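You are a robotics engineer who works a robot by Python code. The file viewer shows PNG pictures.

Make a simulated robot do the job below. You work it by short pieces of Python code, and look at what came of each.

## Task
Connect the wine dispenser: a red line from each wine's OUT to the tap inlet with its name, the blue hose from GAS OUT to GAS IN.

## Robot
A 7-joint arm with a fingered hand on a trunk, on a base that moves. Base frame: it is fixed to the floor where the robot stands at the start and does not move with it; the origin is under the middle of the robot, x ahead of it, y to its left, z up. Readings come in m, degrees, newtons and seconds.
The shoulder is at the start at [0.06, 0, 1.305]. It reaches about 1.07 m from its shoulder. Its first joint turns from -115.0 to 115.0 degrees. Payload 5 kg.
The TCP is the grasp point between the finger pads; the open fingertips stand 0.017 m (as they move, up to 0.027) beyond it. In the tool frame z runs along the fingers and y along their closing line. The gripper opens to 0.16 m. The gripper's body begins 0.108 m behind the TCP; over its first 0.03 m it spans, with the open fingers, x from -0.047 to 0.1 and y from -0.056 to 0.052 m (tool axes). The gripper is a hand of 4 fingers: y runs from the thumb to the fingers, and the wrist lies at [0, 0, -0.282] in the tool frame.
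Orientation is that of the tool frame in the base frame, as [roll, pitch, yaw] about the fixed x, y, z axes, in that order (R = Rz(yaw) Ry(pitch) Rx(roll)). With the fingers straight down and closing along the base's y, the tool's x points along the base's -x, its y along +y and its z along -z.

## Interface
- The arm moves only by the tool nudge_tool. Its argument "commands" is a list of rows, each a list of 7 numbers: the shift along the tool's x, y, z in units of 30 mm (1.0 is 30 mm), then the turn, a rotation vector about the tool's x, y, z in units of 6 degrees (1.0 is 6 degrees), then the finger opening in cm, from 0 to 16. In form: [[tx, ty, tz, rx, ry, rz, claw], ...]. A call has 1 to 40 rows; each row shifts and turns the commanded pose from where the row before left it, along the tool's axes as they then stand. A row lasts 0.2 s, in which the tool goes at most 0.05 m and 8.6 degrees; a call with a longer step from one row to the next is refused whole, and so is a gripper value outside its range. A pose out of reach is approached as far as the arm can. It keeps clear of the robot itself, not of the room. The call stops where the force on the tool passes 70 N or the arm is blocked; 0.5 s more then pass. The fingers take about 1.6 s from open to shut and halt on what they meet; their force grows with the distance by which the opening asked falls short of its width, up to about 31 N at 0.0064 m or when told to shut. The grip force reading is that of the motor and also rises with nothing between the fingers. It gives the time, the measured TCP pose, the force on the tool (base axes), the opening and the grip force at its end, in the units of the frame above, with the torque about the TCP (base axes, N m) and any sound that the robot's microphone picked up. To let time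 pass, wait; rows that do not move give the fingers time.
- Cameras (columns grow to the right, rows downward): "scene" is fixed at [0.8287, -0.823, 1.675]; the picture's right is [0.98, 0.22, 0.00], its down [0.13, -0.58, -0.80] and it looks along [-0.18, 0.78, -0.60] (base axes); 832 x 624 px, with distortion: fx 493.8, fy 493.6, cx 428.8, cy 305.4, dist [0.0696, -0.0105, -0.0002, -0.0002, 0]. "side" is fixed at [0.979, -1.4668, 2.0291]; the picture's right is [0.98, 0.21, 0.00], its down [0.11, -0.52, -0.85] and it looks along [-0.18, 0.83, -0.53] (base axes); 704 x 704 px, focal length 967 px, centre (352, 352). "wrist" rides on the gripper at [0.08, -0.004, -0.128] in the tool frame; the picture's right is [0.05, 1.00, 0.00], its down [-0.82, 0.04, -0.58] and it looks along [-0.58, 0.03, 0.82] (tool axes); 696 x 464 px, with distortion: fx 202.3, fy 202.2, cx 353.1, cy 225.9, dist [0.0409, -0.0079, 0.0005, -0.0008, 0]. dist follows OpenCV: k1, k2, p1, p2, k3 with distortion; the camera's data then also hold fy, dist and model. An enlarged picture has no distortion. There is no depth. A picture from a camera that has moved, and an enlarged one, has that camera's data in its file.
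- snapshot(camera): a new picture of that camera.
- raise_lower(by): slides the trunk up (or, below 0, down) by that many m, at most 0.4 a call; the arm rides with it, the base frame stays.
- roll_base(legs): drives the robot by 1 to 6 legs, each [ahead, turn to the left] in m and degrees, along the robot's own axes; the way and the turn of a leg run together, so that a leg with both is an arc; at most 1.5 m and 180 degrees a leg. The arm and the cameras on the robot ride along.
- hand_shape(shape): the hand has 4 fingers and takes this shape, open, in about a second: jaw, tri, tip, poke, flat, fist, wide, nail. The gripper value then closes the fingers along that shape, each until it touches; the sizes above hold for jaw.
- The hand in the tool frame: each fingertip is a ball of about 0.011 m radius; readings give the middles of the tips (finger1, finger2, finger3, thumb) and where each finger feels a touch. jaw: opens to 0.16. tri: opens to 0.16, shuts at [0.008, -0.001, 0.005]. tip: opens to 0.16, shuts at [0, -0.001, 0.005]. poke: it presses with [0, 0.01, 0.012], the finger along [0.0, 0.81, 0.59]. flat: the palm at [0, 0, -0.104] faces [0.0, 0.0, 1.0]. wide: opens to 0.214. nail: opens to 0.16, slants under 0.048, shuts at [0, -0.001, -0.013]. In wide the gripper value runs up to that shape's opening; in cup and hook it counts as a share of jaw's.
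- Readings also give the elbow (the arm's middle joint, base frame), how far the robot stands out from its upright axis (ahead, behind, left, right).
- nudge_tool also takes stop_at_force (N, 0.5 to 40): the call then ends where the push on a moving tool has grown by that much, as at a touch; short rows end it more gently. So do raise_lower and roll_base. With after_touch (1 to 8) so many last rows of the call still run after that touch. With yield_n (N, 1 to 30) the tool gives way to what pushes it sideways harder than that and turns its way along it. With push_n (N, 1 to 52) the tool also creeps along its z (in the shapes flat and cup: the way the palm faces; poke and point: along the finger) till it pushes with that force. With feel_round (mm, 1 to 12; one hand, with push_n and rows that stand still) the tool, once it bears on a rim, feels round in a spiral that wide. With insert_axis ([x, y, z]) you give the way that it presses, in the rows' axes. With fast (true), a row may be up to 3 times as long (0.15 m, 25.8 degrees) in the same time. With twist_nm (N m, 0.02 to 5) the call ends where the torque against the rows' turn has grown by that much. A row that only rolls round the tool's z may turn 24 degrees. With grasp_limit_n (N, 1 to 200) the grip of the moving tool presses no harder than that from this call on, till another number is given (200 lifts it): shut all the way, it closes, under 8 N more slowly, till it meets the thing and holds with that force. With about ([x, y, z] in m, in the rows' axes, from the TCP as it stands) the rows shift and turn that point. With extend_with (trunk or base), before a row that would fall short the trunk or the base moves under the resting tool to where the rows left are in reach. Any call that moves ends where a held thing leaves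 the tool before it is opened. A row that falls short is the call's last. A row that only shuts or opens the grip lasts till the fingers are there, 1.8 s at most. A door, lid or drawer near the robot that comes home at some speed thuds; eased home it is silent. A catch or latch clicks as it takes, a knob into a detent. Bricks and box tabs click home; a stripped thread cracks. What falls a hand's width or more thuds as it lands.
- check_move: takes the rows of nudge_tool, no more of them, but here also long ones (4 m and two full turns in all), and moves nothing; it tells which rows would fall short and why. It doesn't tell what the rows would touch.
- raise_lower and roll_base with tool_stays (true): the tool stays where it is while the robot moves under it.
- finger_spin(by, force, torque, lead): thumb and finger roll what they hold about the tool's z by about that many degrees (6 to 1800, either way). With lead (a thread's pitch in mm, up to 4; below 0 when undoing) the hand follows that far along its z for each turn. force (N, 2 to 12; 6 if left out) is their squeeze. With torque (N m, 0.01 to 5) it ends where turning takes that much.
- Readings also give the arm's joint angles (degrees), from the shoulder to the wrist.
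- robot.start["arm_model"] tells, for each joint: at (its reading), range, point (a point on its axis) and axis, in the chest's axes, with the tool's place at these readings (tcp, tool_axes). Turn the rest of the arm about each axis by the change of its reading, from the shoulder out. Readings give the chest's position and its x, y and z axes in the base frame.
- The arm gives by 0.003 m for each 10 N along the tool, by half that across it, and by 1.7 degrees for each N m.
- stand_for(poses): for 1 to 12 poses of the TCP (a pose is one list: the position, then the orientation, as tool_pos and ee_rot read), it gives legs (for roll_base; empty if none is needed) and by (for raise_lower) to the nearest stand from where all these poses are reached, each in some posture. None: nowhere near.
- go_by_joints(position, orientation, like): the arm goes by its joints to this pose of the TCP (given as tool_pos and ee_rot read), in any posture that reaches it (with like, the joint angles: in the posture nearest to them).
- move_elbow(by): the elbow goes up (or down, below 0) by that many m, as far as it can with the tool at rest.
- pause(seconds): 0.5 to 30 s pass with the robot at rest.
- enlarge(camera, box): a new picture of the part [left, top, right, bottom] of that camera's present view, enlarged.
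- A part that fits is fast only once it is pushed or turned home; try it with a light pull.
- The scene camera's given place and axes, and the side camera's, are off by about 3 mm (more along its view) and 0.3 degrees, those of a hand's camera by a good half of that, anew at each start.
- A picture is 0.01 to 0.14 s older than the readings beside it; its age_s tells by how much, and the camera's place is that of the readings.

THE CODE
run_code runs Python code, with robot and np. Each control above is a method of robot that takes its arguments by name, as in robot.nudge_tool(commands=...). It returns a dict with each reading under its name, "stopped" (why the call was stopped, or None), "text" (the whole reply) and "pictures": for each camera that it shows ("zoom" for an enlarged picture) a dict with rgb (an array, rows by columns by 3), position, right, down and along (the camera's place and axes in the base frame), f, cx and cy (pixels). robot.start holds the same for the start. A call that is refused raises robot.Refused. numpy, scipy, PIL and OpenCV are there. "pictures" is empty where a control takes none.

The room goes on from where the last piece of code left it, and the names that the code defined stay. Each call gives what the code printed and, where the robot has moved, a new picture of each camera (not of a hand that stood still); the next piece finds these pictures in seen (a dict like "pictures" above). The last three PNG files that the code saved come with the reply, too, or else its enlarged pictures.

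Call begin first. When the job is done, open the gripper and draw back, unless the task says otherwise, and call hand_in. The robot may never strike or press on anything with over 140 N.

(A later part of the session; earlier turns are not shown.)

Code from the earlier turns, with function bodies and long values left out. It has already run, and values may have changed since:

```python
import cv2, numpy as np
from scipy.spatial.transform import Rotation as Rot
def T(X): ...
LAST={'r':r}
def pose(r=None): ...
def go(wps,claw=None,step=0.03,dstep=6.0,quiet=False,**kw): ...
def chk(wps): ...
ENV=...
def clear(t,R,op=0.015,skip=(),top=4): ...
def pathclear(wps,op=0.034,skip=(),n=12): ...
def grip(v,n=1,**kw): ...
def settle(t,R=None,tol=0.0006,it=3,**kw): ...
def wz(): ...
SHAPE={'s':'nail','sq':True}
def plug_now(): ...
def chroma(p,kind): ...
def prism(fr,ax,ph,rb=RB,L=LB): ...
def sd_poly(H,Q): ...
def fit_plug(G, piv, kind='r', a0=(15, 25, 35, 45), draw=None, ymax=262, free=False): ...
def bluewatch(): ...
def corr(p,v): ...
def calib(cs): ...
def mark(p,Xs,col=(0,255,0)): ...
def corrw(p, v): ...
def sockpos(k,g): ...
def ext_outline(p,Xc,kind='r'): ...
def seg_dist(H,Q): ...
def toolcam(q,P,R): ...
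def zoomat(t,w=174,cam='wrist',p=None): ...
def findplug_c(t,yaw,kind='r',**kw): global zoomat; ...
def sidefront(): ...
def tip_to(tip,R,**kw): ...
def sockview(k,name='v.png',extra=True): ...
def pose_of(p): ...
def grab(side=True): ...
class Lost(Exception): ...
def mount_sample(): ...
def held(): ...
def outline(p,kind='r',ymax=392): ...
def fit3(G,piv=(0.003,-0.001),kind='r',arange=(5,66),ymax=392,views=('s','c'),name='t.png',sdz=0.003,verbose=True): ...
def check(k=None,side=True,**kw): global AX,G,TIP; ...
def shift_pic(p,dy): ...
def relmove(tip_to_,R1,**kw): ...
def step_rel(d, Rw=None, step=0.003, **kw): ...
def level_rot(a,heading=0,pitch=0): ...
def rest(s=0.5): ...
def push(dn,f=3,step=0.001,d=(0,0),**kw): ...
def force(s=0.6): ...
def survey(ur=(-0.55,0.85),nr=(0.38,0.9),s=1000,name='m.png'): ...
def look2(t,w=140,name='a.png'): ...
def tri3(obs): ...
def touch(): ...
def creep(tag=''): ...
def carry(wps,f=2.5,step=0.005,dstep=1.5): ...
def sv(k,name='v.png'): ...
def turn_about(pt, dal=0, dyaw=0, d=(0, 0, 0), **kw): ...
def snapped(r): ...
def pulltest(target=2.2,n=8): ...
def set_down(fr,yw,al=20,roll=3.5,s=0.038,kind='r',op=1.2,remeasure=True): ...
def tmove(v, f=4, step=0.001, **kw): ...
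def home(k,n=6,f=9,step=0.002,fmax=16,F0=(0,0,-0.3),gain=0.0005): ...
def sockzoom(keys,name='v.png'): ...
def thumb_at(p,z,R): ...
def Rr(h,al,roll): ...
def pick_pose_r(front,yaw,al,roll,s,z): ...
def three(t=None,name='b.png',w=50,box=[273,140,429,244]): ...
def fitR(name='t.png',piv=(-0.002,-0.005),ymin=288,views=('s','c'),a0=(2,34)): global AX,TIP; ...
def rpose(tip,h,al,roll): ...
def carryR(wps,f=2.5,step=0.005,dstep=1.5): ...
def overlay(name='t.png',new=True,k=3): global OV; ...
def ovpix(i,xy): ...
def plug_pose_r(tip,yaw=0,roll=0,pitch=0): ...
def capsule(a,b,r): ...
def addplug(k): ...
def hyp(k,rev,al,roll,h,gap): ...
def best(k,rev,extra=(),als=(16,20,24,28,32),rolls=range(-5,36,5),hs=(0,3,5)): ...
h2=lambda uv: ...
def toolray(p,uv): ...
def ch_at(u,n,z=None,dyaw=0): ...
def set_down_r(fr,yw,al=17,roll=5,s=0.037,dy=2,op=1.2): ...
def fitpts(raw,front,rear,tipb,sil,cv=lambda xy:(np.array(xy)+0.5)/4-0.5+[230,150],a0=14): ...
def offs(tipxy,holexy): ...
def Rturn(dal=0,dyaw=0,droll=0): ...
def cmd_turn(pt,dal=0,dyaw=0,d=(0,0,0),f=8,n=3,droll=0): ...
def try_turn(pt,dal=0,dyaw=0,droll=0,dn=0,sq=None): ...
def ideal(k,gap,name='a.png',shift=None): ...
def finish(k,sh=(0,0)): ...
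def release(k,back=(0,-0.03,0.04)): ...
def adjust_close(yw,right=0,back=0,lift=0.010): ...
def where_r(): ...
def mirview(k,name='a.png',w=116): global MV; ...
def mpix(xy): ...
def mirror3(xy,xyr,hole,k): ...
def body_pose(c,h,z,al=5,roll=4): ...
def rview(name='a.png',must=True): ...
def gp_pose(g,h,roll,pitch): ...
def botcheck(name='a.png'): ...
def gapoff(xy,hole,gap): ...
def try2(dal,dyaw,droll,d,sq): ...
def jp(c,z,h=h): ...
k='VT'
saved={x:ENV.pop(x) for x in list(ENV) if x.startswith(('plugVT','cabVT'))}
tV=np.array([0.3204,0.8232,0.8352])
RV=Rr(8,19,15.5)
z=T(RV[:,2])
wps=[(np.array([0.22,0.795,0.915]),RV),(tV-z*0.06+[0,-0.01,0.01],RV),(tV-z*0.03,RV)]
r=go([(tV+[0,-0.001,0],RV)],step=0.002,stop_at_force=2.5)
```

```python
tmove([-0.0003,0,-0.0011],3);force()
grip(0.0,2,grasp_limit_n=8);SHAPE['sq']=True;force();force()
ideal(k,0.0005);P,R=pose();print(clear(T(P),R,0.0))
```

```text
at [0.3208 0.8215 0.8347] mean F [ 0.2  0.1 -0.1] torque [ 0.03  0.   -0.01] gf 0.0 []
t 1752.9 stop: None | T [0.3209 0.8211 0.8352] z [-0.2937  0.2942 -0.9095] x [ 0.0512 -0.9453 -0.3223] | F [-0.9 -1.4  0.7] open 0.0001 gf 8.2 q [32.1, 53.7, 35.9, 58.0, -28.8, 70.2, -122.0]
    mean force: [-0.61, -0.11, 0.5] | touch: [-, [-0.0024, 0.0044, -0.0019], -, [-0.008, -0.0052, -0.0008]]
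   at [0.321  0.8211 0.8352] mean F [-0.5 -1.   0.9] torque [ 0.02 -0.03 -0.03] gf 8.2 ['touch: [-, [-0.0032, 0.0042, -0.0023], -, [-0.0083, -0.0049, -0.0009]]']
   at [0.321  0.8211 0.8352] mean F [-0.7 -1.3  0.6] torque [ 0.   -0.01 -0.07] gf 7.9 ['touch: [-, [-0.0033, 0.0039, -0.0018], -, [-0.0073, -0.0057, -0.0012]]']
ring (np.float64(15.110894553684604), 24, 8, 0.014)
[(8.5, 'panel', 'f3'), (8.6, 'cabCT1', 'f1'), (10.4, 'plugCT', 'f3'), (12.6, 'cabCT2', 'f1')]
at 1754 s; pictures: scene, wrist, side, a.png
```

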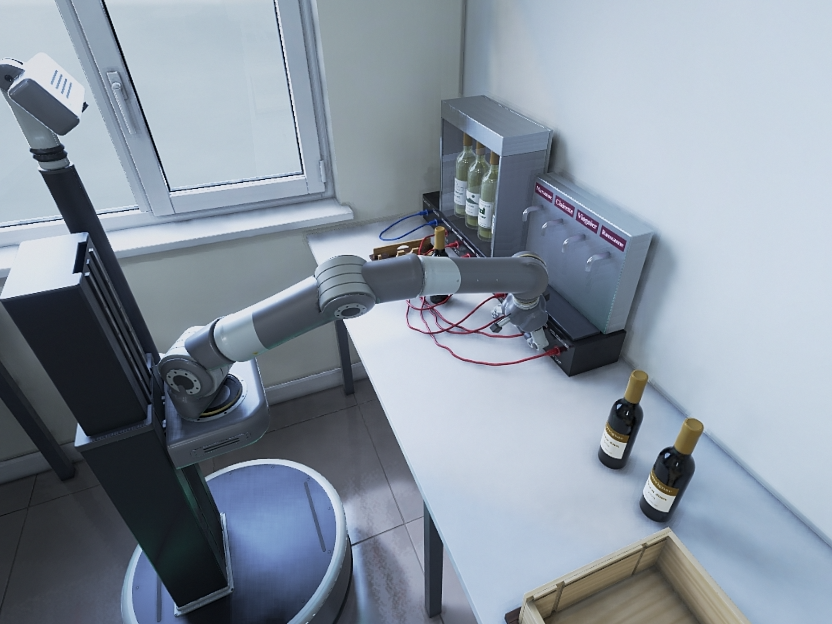

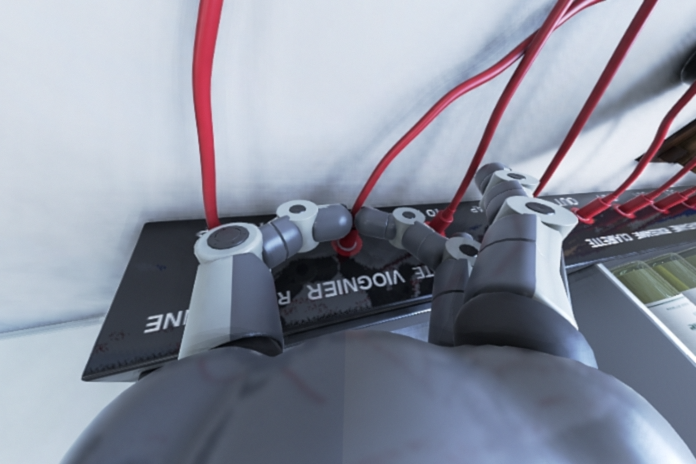

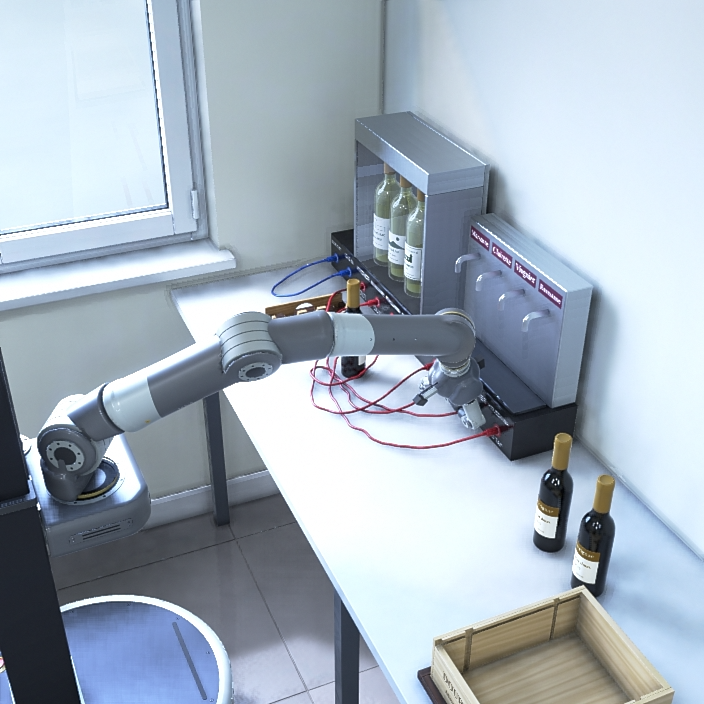

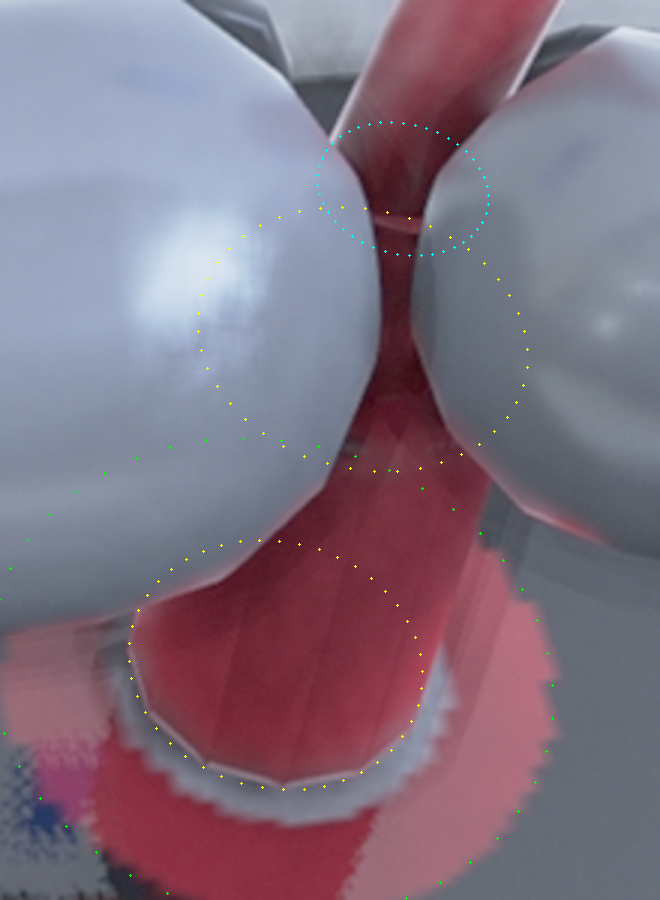

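```python
tmove([0,0,-0.0005],6);force()
for i in range(4):
    tmove([0,0.0012,-0.0001],9,step=0.0006);F=force()
    if -F[1]>9.5: break
ideal(k,0.0002)
```

```text
at [0.3211 0.8212 0.8351] mean F [-0.7 -3.1  0.4] torque [-0.03 -0.03 -0.01] gf 7.9 ['touch: [-, [-0.0023, 0.0039, -0.002], -, [-0.0078, -0.0044, -0.0011]]']
   at [0.3213 0.8213 0.8347] mean F [-0.8 -3.5  1.5] torque [-0.   -0.02  0.  ] gf 8.3 ['touch: [-, [-0.0028, 0.004, -0.0015], -, [-0.008, -0.0052, -0.0006]]']
   at [0.321  0.823  0.8359] mean F [ 0.1 -6.2  1.5] torque [-0.01  0.01 -0.07] gf 7.5 ['touch: [-, [-0.0009, 0.0044, -0.0014], -, [-0.008, -0.005, -0.0018]]']
   at [0.3209 0.8233 0.8357] mean F [  1.2 -10.7   1.7] torque [ 0.02  0.01 -0.09] gf 8.2 ['touch: [-, [-0.0008, 0.0045, -0.0022], -, [-0.0081, -0.0052, -0.001]]']
ring (np.float64(14.920465851923082), 20, 7, 0.014)
at 1760 s; pictures: scene, wrist, side, a.png
```

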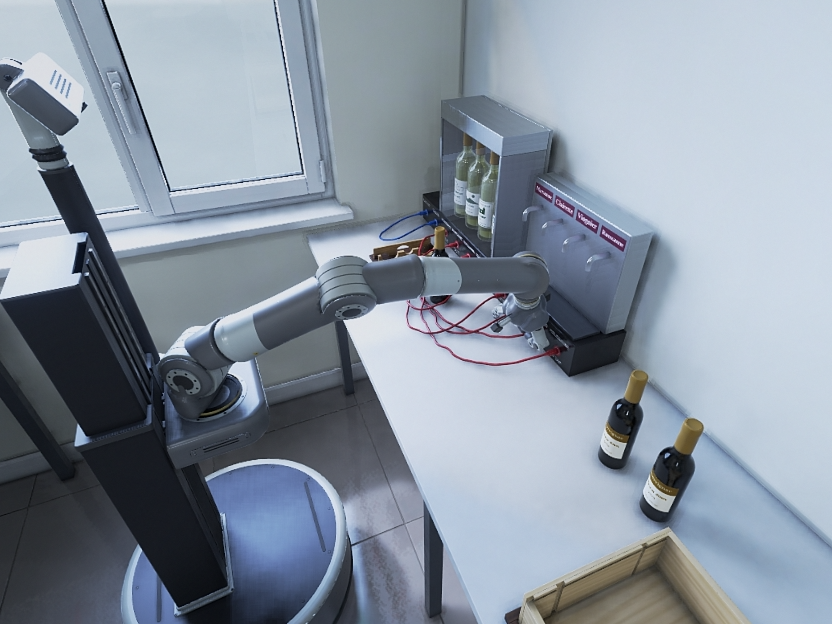

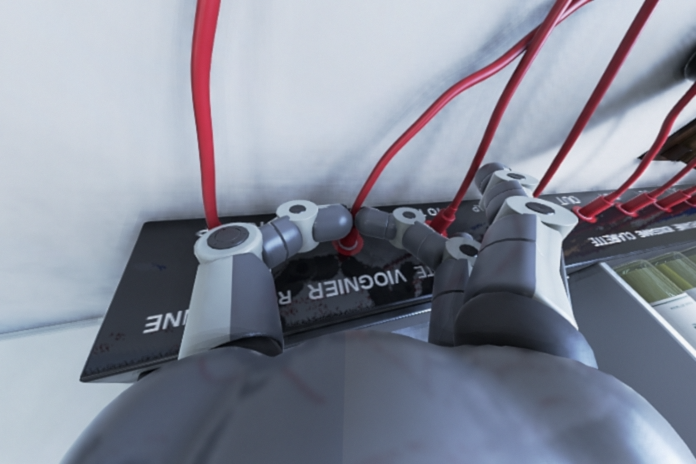

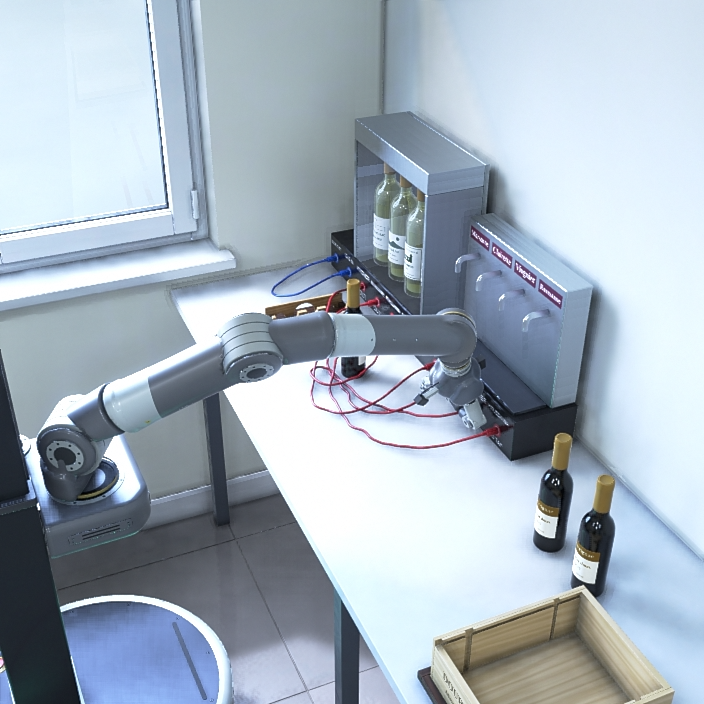

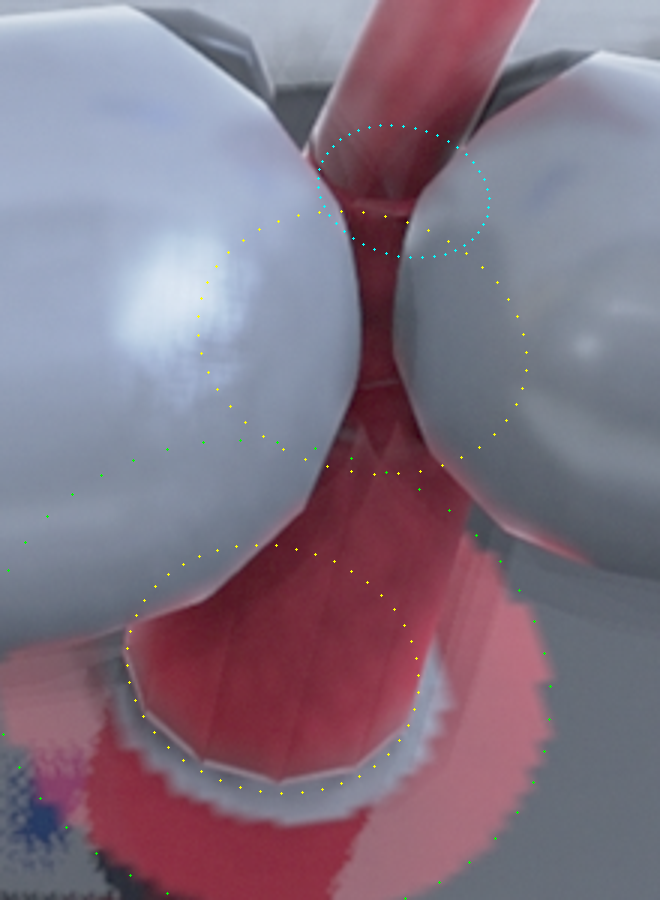

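```python
F=force();tmove([0,(F[1]+1)*0.00035,0],20);force()
grip(1.2,3);SHAPE['sq']=False;force()
t=np.array([0.3200,0.8225,0.8328])
print(clear(t,RV,0.012))
settle(t,RV,step=0.001,stop_at_force=3,it=2);force()
ideal(k,0.0003,'b.png')
grip(0.0,2,grasp_limit_n=8);SHAPE['sq']=True;force()
ideal(k,0.0003);P,R=pose();print(clear(T(P),R,0.0))
```

```text
at [0.3209 0.8233 0.8356] mean F [  1.5 -11.7   2.1] torque [ 0.01  0.02 -0.11] gf 8.1 ['touch: [-, [-0.0007, 0.0046, -0.0017], -, [-0.0068, -0.0051, -0.0012]]']
   at [0.321  0.8231 0.8358] mean F [0.2 2.8 2.7] torque [-0.02  0.   -0.1 ] gf 8.4 ['touch: [-, [-0.0007, 0.0036, -0.0029], -, [-0.0082, -0.0055, -0.0012]]']
t 1763.9 stop: None | T [0.3207 0.8226 0.8338] z [-0.2953  0.2939 -0.9091] x [ 0.0512 -0.9453 -0.3223] | F [1.1 0.2 0.2] open 0.0118 gf 0.0 q [32.1, 53.8, 35.8, 57.8, -28.8, 70.2, -122.1]
    mean force: [0.42, 0.24, 0.8]
   at [0.3207 0.8226 0.8338] mean F [ 0.2 -0.1  0. ] torque [-0.01 -0.01  0.02] gf 0.0 []
[(9.8, 'plugRT', 'thumb'), (14.8, 'panel', 'f3'), (22.8, 'tower', 'f3'), (25.9, 'table', 'thumb')]
t 1765.1 stop: None | T [0.3203 0.8225 0.8333] z [-0.296   0.2847 -0.9118] x [ 0.0497 -0.9487 -0.3123] | F [ 0.9  0.9 -0.3] open 0.0118 gf 0.0 q [31.8, 54.2, 35.7, 57.0, -29.0, 71.2, -122.4]
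   at [0.3205 0.8226 0.8333] mean F [ 0.3 -0.1  0. ] torque [-0.02 -0.03 -0.01] gf 0.1 []
ring (np.float64(17.858335475310923), 14, 1, 0.0135)
t 1767.0 stop: None | T [0.3202 0.8226 0.8337] z [-0.2956  0.2868 -0.9113] x [ 0.048  -0.9482 -0.314 ] | F [-1.   0.7  0.6] open 0.0018 gf 6.6 q [31.8, 54.2, 35.7, 57.0, -29.0, 71.2, -122.3]
    mean force: [-0.26, 0.24, 0.03] | touch: [-, [-0.0016, 0.004, -0.0068], -, [-0.0071, -0.004, -0.0014]]
   at [0.3203 0.8225 0.8339] mean F [-0.6 -0.3  0. ] torque [-0.01 -0.04 -0.01] gf 7.8 ['touch: [-, [-0.0009, 0.0036, -0.007], -, [-0.0073, -0.0052, -0.0026]]']
ring (np.float64(15.828218826294103), 14, 1, 0.0135)
[(6.7, 'panel', 'f3'), (7.4, 'cabCT1', 'f1'), (9.3, 'plugCT', 'f3'), (12.3, 'cabCT2', 'f1')]
at 1768 s; pictures: scene, wrist, side, b.png, a.png
```

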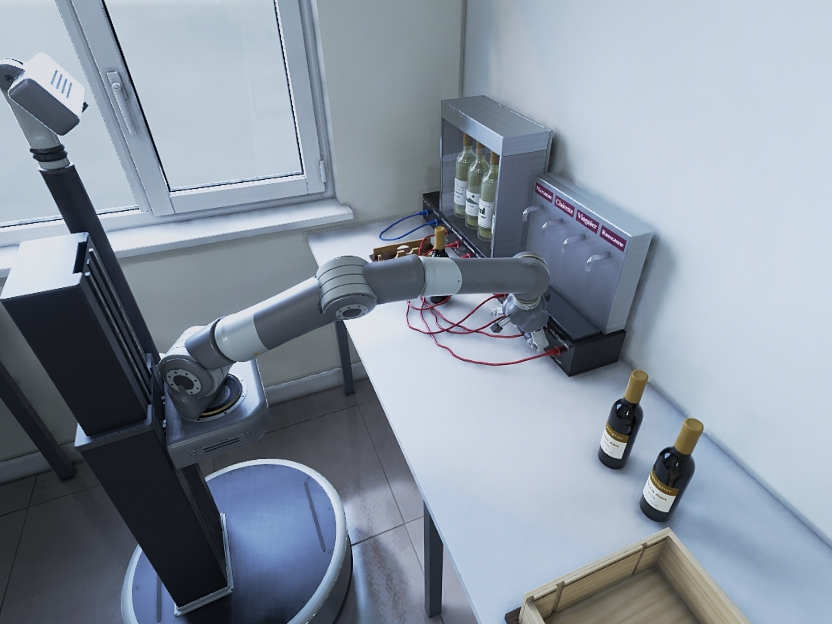

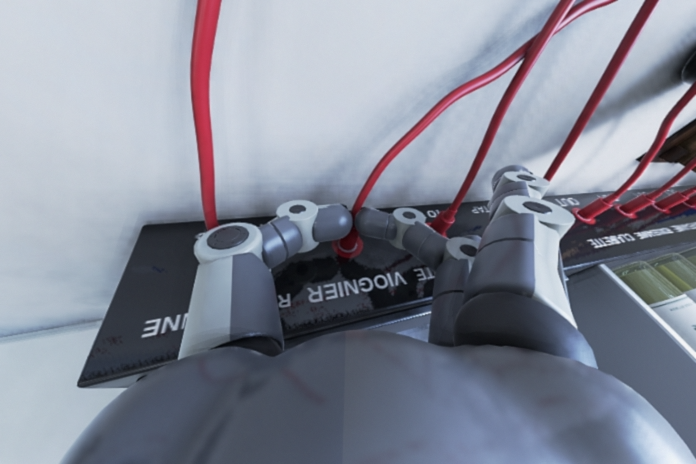

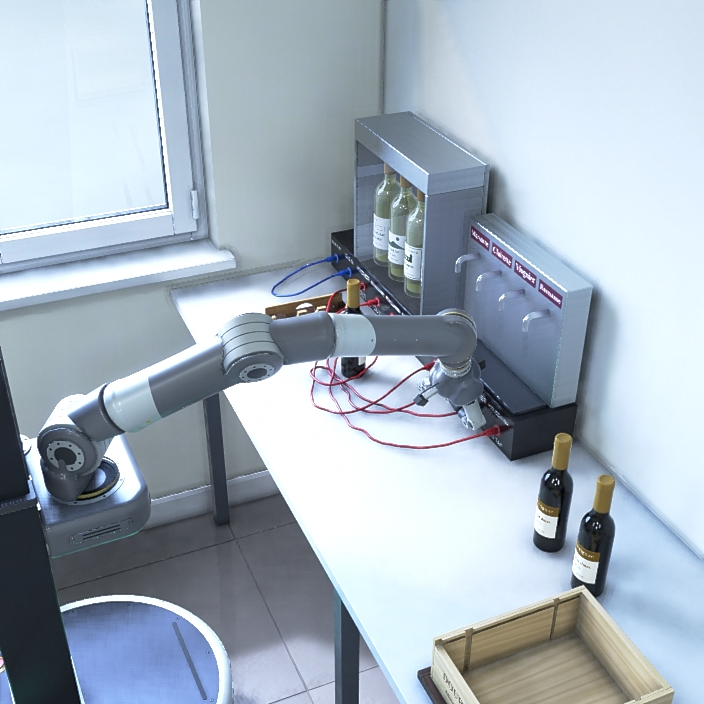

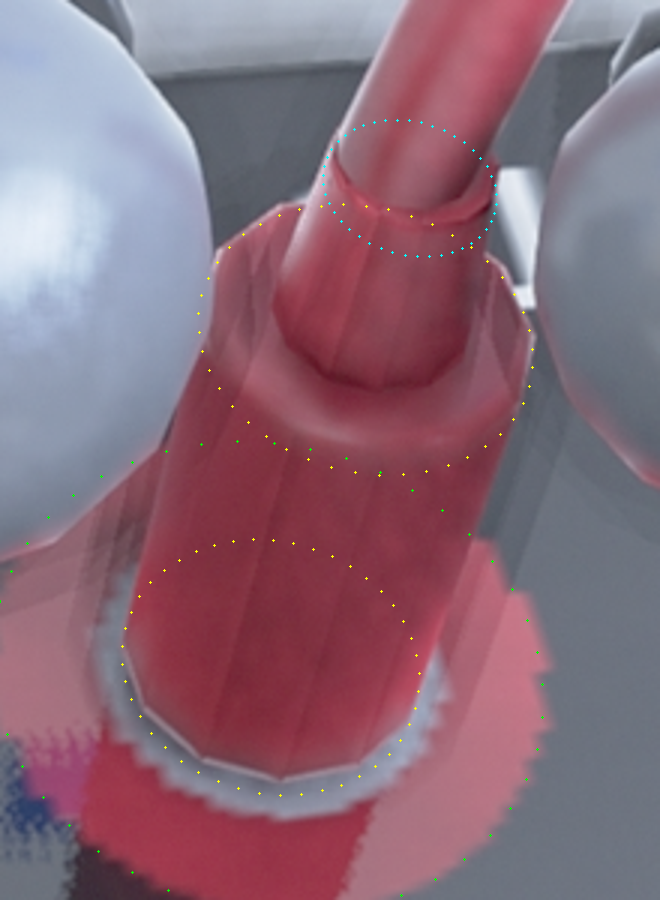

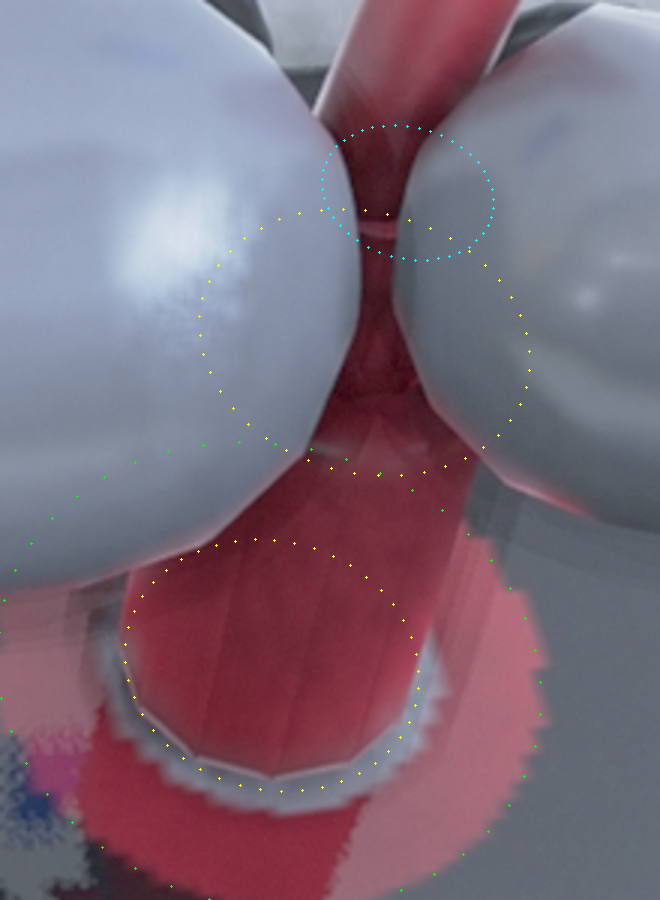

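```python
tmove([-0.0005,0,0.0003],6);force()
for i in range(5):
    tmove([0,0.0012,0],9,step=0.0006);F=force()
    if -F[1]>10.5: break
ideal(k,0.0002);sv(k)
```

```text
at [0.3204 0.8226 0.8339] mean F [-0.1 -0.2  0.2] torque [-0.04  0.03 -0.04] gf 7.8 ['touch: [-, [-0.0018, 0.0034, -0.0069], -, [-0.0069, -0.005, -0.0022]]']
   at [0.3204 0.8226 0.8339] mean F [-1.  -0.6 -0.1] torque [-0.04  0.01 -0.06] gf 8.1 ['touch: [-, [-0.0009, 0.0024, -0.0072], -, [-0.0064, -0.0048, -0.0013]]']
   at [0.3212 0.8227 0.8332] mean F [-0.2 -6.5  0.2] torque [-0.01 -0.04 -0.05] gf 8.2 ['touch: [-, [-0.0006, 0.0038, -0.0071], -, [-0.0073, -0.0048, -0.0021]]']
   at [0.3207 0.824  0.8335] mean F [  0.5 -10.    0.3] torque [ 0.04 -0.03 -0.09] gf 8.2 ['touch: [-, [-0.001, 0.0027, -0.0075], -, [-0.0075, -0.005, -0.0018]]']
   at [0.3207 0.824  0.8335] mean F [  0.7 -10.   -0.1] torque [-0.02 -0.01 -0.09] gf 7.8 ['touch: [-, [-0.001, 0.0033, -0.0075], -, [-0.0061, -0.0052, -0.0021]]']
   at [0.3208 0.8241 0.8333] mean F [ -0.4 -15.2  -0.1] torque [ 0.03 -0.01 -0.1 ] gf 7.8 ['touch: [-, [-0.0011, 0.0033, -0.0069], -, [-0.0069, -0.0055, -0.0022]]']
ring (np.float64(14.806656840114476), 13, 12, 0.0135)
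at 1775 s; pictures: scene, wrist, side, a.png, v.png
```

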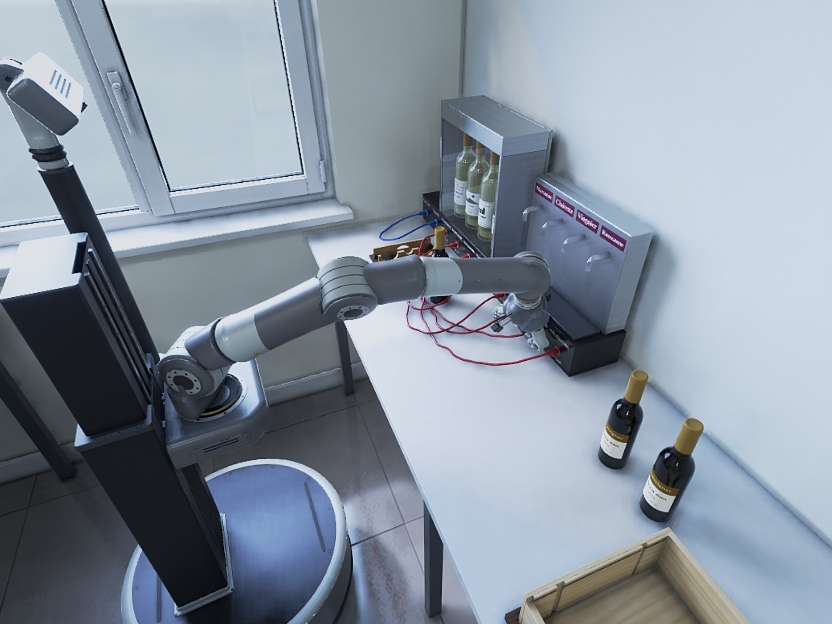

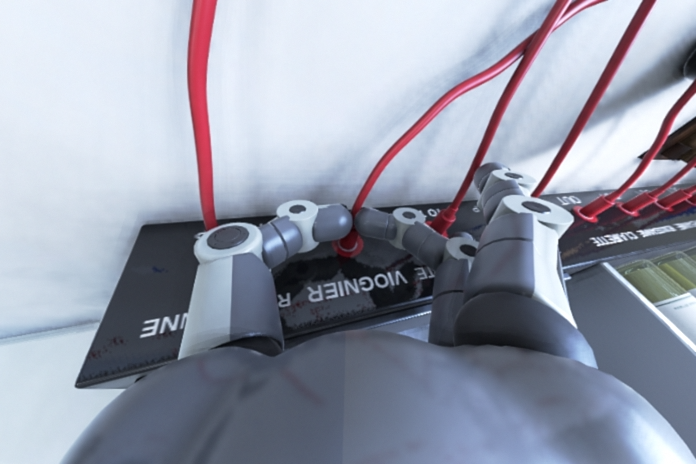

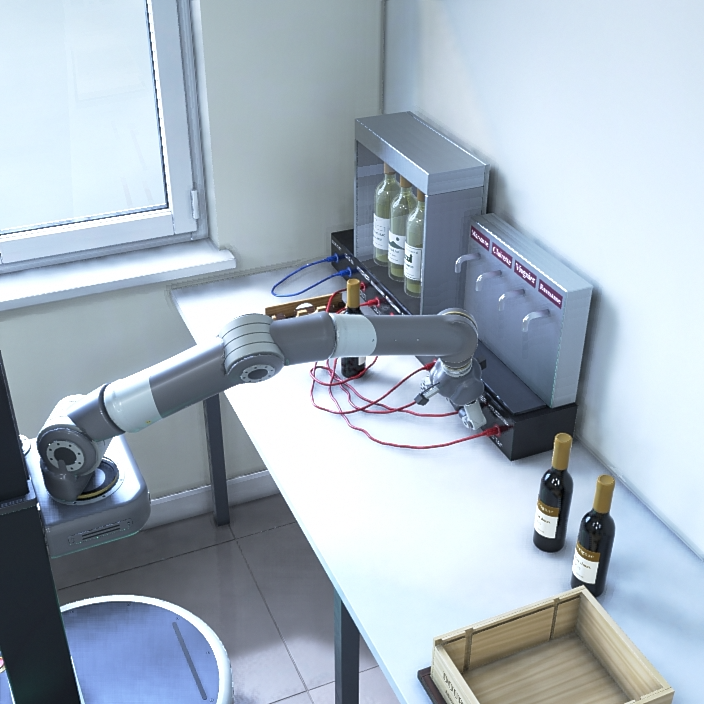

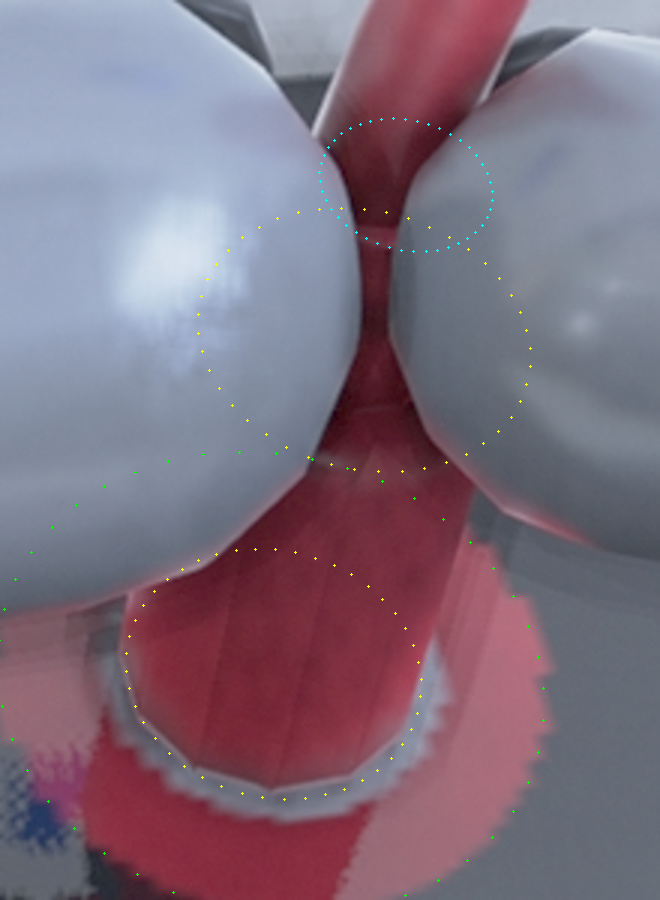

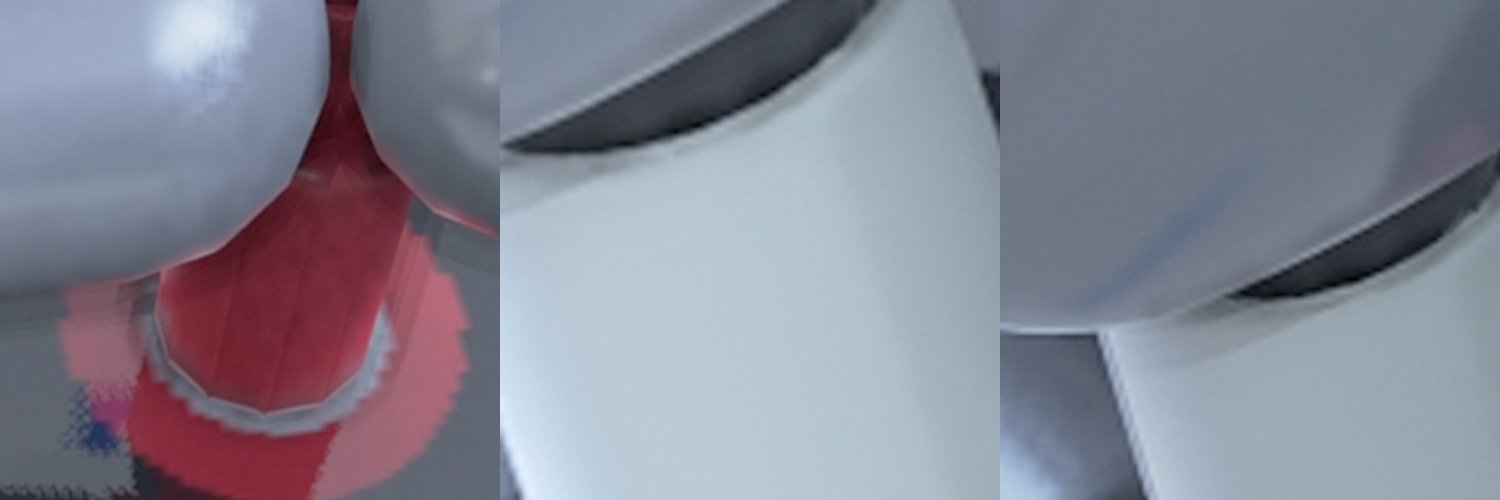

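```python
F=force();tmove([0,F[1]*0.0003,0],25);force()
pulltest(1.6);sv(k)
```

```text
at [0.3208 0.8241 0.8333] mean F [ -0.7 -15.3  -0.2] torque [ 0.01 -0.01 -0.07] gf 7.6 ['touch: [-, [-0.001, 0.0028, -0.0072], -, [-0.0066, -0.0049, -0.0015]]']
   at [0.3207 0.824  0.8334] mean F [-0.2 -6.   0.3] torque [ 0.02 -0.02 -0.04] gf 7.7 ['touch: [-, [-0.0006, 0.0029, -0.007], -, [-0.0067, -0.0055, -0.0017]]']
   at [0.32   0.8235 0.8334] mean F [ 0.6  3.7 -0.1] torque [-0.04  0.02 -0.06] gf 8.2 ['touch: [-, [-0.0015, 0.0036, -0.0067], -, [-0.0072, -0.0047, -0.0026]]']
at 1780 s; pictures: scene, wrist, side, v.png
```

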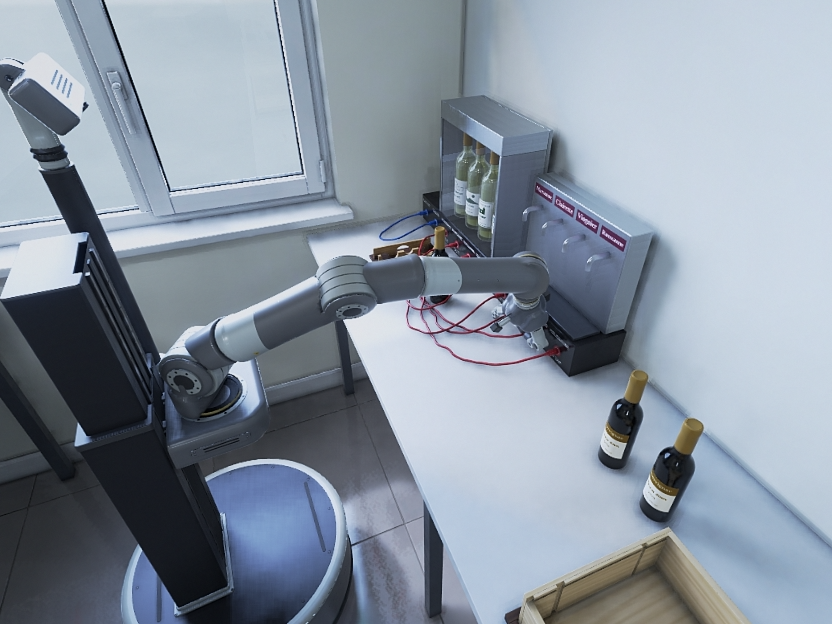

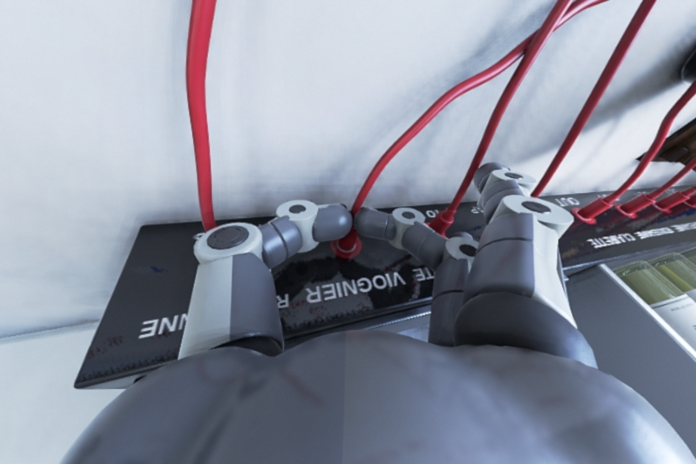

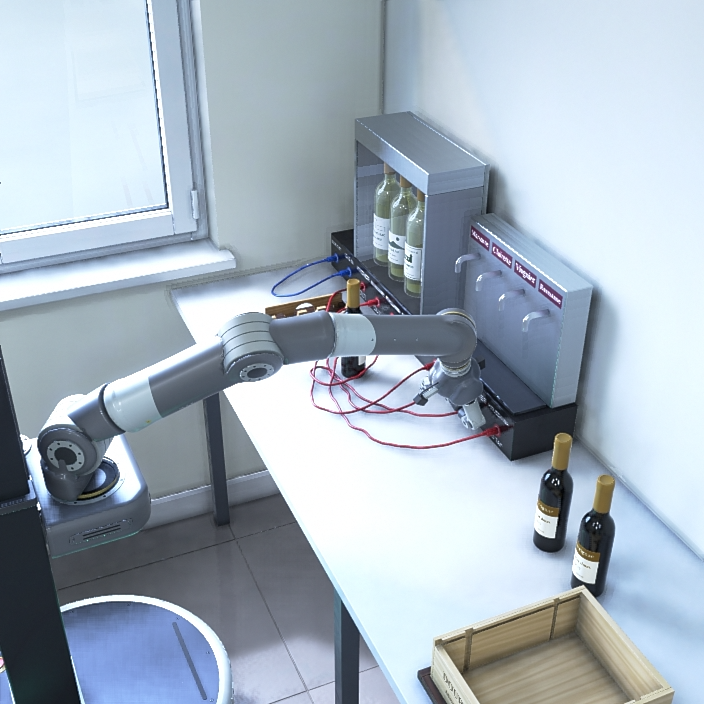

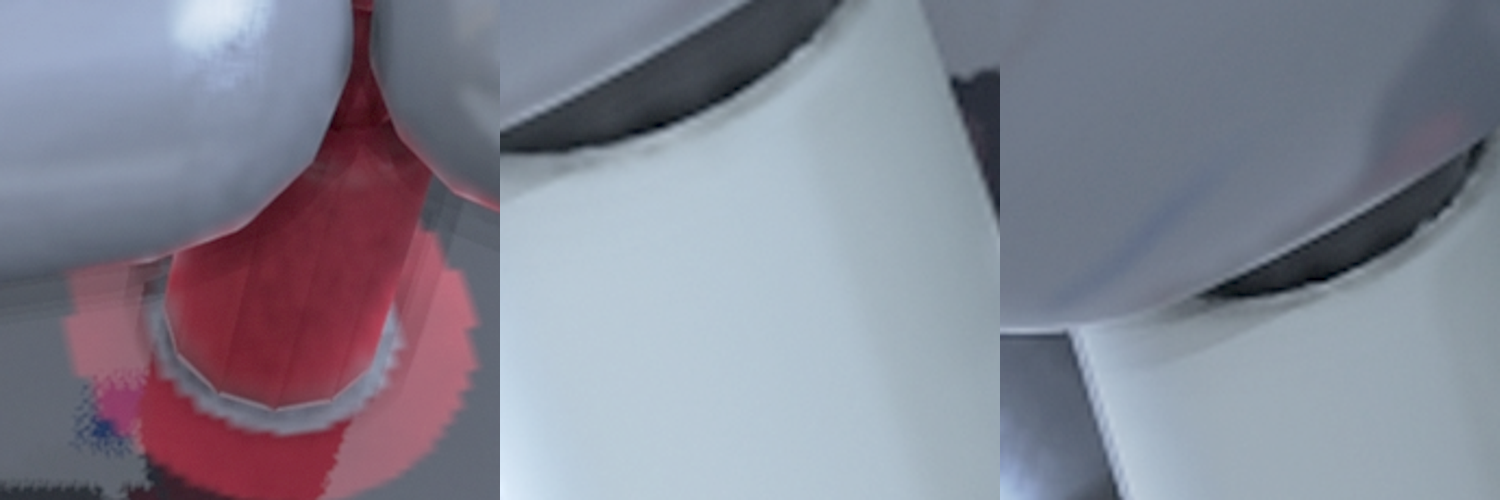

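```python
for i in range(5):
    tmove([0,0.0015,0],12,step=0.0008);F=force()
    if -F[1]>9: break
sv(k,'b.png')
tmove([0,(F[1]+3)*0.00035,0],25);force()
grip(1.2,3);SHAPE['sq']=False;force()
P,R=pose();z=T(R[:,2])
r=tmove(-z*0.03,3,step=0.0015);force()
if not r['stopped']:
    r=tmove([0,-0.03,0.04],3,step=0.004);force()
ENV.update(saved)
```

```text
at [0.3201 0.8236 0.8333] mean F [ 0.2  0.5 -0.1] torque [-0.02 -0.02 -0.06] gf 7.8 ['touch: [-, [-0.0011, 0.003, -0.0074], -, [-0.0064, -0.005, -0.0017]]']
   at [0.3201 0.824  0.834 ] mean F [-0.8 -5.7 -0.1] torque [ 0.03  0.02 -0.06] gf 8.3 ['touch: [-, [-0.0011, 0.0023, -0.007], -, [-0.0078, -0.0049, -0.002]]']
   at [0.3201 0.8241 0.834 ] mean F [-0.4 -7.3 -0.3] torque [ 0.01  0.01 -0.08] gf 7.3 ['touch: [-, [-0.0017, 0.0031, -0.0071], -, [-0.0067, -0.0053, -0.0021]]']
   at [0.3203 0.8245 0.8345] mean F [ -0.6 -11.4  -0.4] torque [ 0.02  0.01 -0.09] gf 7.7 ['touch: [-, [-0.0007, 0.0035, -0.0058], -, [-0.0076, -0.0045, -0.0021]]']
   at [0.3202 0.8243 0.8341] mean F [-0.7 -4.9  1. ] torque [ 0.01 -0.01 -0.06] gf 7.8 ['touch: [-, [0.0002, 0.0036, -0.007], -, [-0.0075, -0.0044, -0.0022]]']
t 1788.0 stop: None | T [0.3203 0.8244 0.8339] z [-0.2987  0.2831 -0.9114] x [ 0.0481 -0.9493 -0.3107] | F [ 0.1 -0.3  0. ] open 0.0133 gf 0.1 q [31.5, 54.4, 35.5, 56.5, -29.1, 71.5, -122.3]
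    mean force: [-0.54, 0.0, 0.19]
   at [0.3203 0.8244 0.834 ] mean F [ 0.3 -0.2 -0.5] torque [-0.01 -0.05  0.02] gf 0.0 []
   at [0.3294 0.8158 0.861 ] mean F [ 0.2 -0.2 -0.1] torque [0.   0.04 0.01] gf 0.1 []
   at [0.3293 0.787  0.9031] mean F [0.1 0.2 0.2] torque [-0.01 -0.02 -0.01] gf 0.2 []
at 1797 s; pictures: scene, wrist, side, b.png
```

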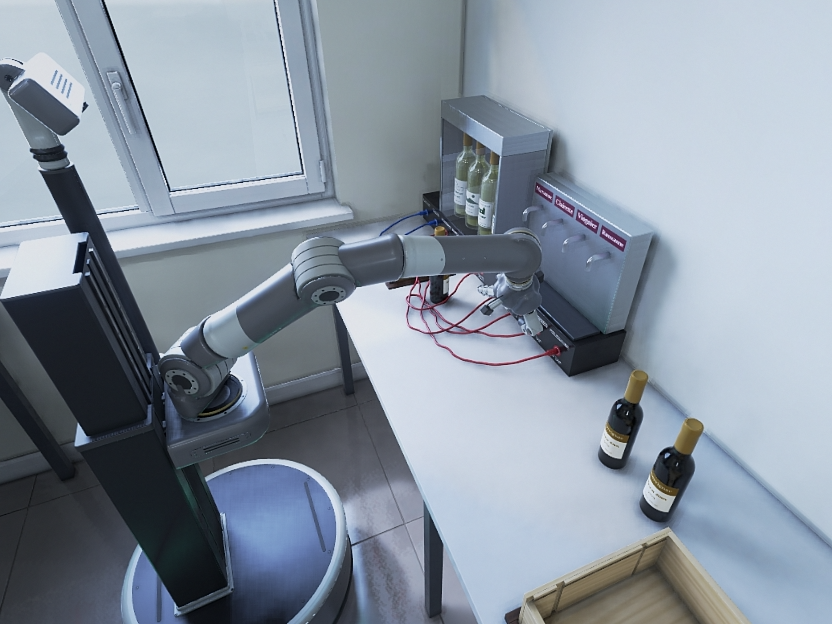

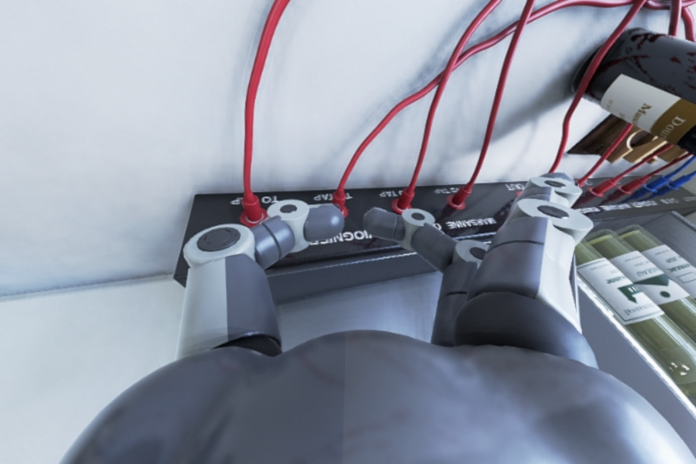

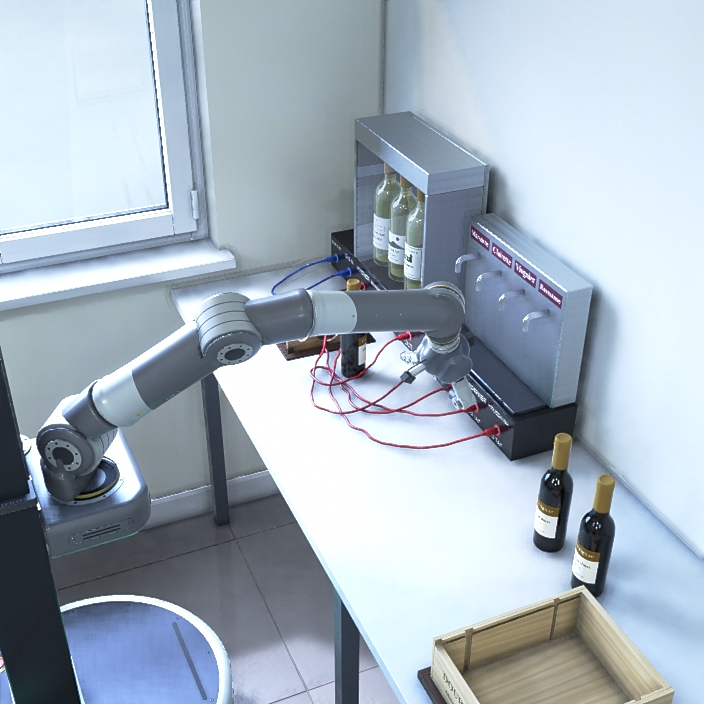

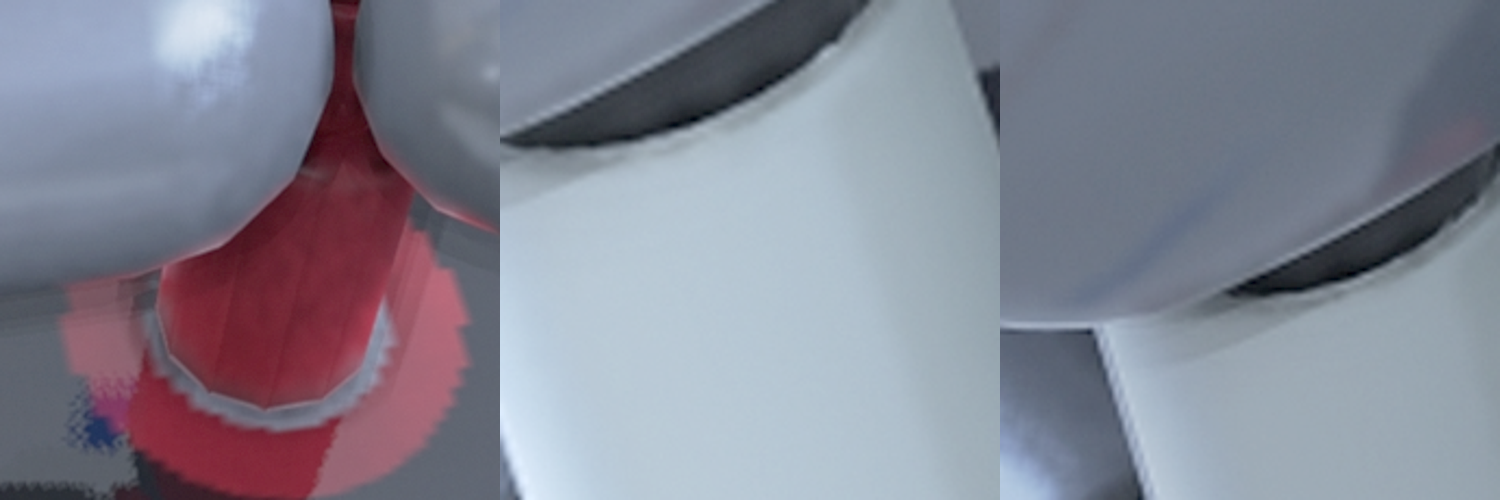

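```python
wps=[(np.array([0.33,0.72,0.98]),RV),(np.array([0.33,0.60,1.12]),RV)]
pathclear(wps,0.014);r=chk(wps)
if 'every row' in r['text']:
    go(wps,step=0.012,stop_at_force=5);force()
    print(LAST['r']['text'][:900])
    sockzoom(['MT','CT','VT','RT'])
```

```text
clear [(56.8, 'panel', 'thumb'), (134.7, 'tower', 'box')]
every row is in reach
fingertips at the last pose, as now bent (base frame): [[0.575, 0.142, 1.153], [0.667, 0.085, 1.135], [0.618, 0.178, 1.175], [0.691, 0.059, 1.127]]
t 1809.2 stop: None | T [0.3296 0.6001 1.1171] z [-0.293   0.2878 -0.9118] x [ 0.0398 -0.9491 -0.3123] | F [0.6 0.  0.1] open 0.0133 gf 0.1 q [56.8, 12.6, 42.9, 78.4, -16.6, 95.5, -138.2]
   at [0.3294 0.6002 1.1171] mean F [0.  0.  0.1] torque [ 0.   -0.01 -0.02] gf 0.1 []
time_s: 1809.8
tool_pos: [0.68, 0.0792, 1.1171]
ee_rot: [163.7, 18.2, -142.1]
ft_force: [-0.2, 0.4, 0.4]
mean force: [0.06, -0.01, 0.06]
wrist_torque: [-0.01, -0.01, -0.02]
opening: 0.0133
gripper_force: 0.1
shape: nail
fingertips: [[0.0292, 0.1214, -0.0128], [-0.0009, 0.0177, -0.0127], [-0.0296, 0.1245, -0.015], [0.0002, -0.0185, -0.0143]]
joint angles: [56.7, 12.7, 42.9, 78.3, -16.6, 95.5, -138.2]
elbow: [0.2995, -0.1804, 1.3212]
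trunk travel left (down, up): [-0.558, 0.432]
robot x, y, heading: [0.1352, -0.2053, 37.4]
stands out: [0.632, 0.302, 0.345, 0.345]
chest position: [0.1349, -0.2042, 0.9482]
chest axes: [[0.7949, 0.6068, -0.0001], [-0.6068, 0.7949, 0.0], [0.0001, 0.0, 1.0]]
at 1810 s; pictures: scene, wrist, side, v.png
```

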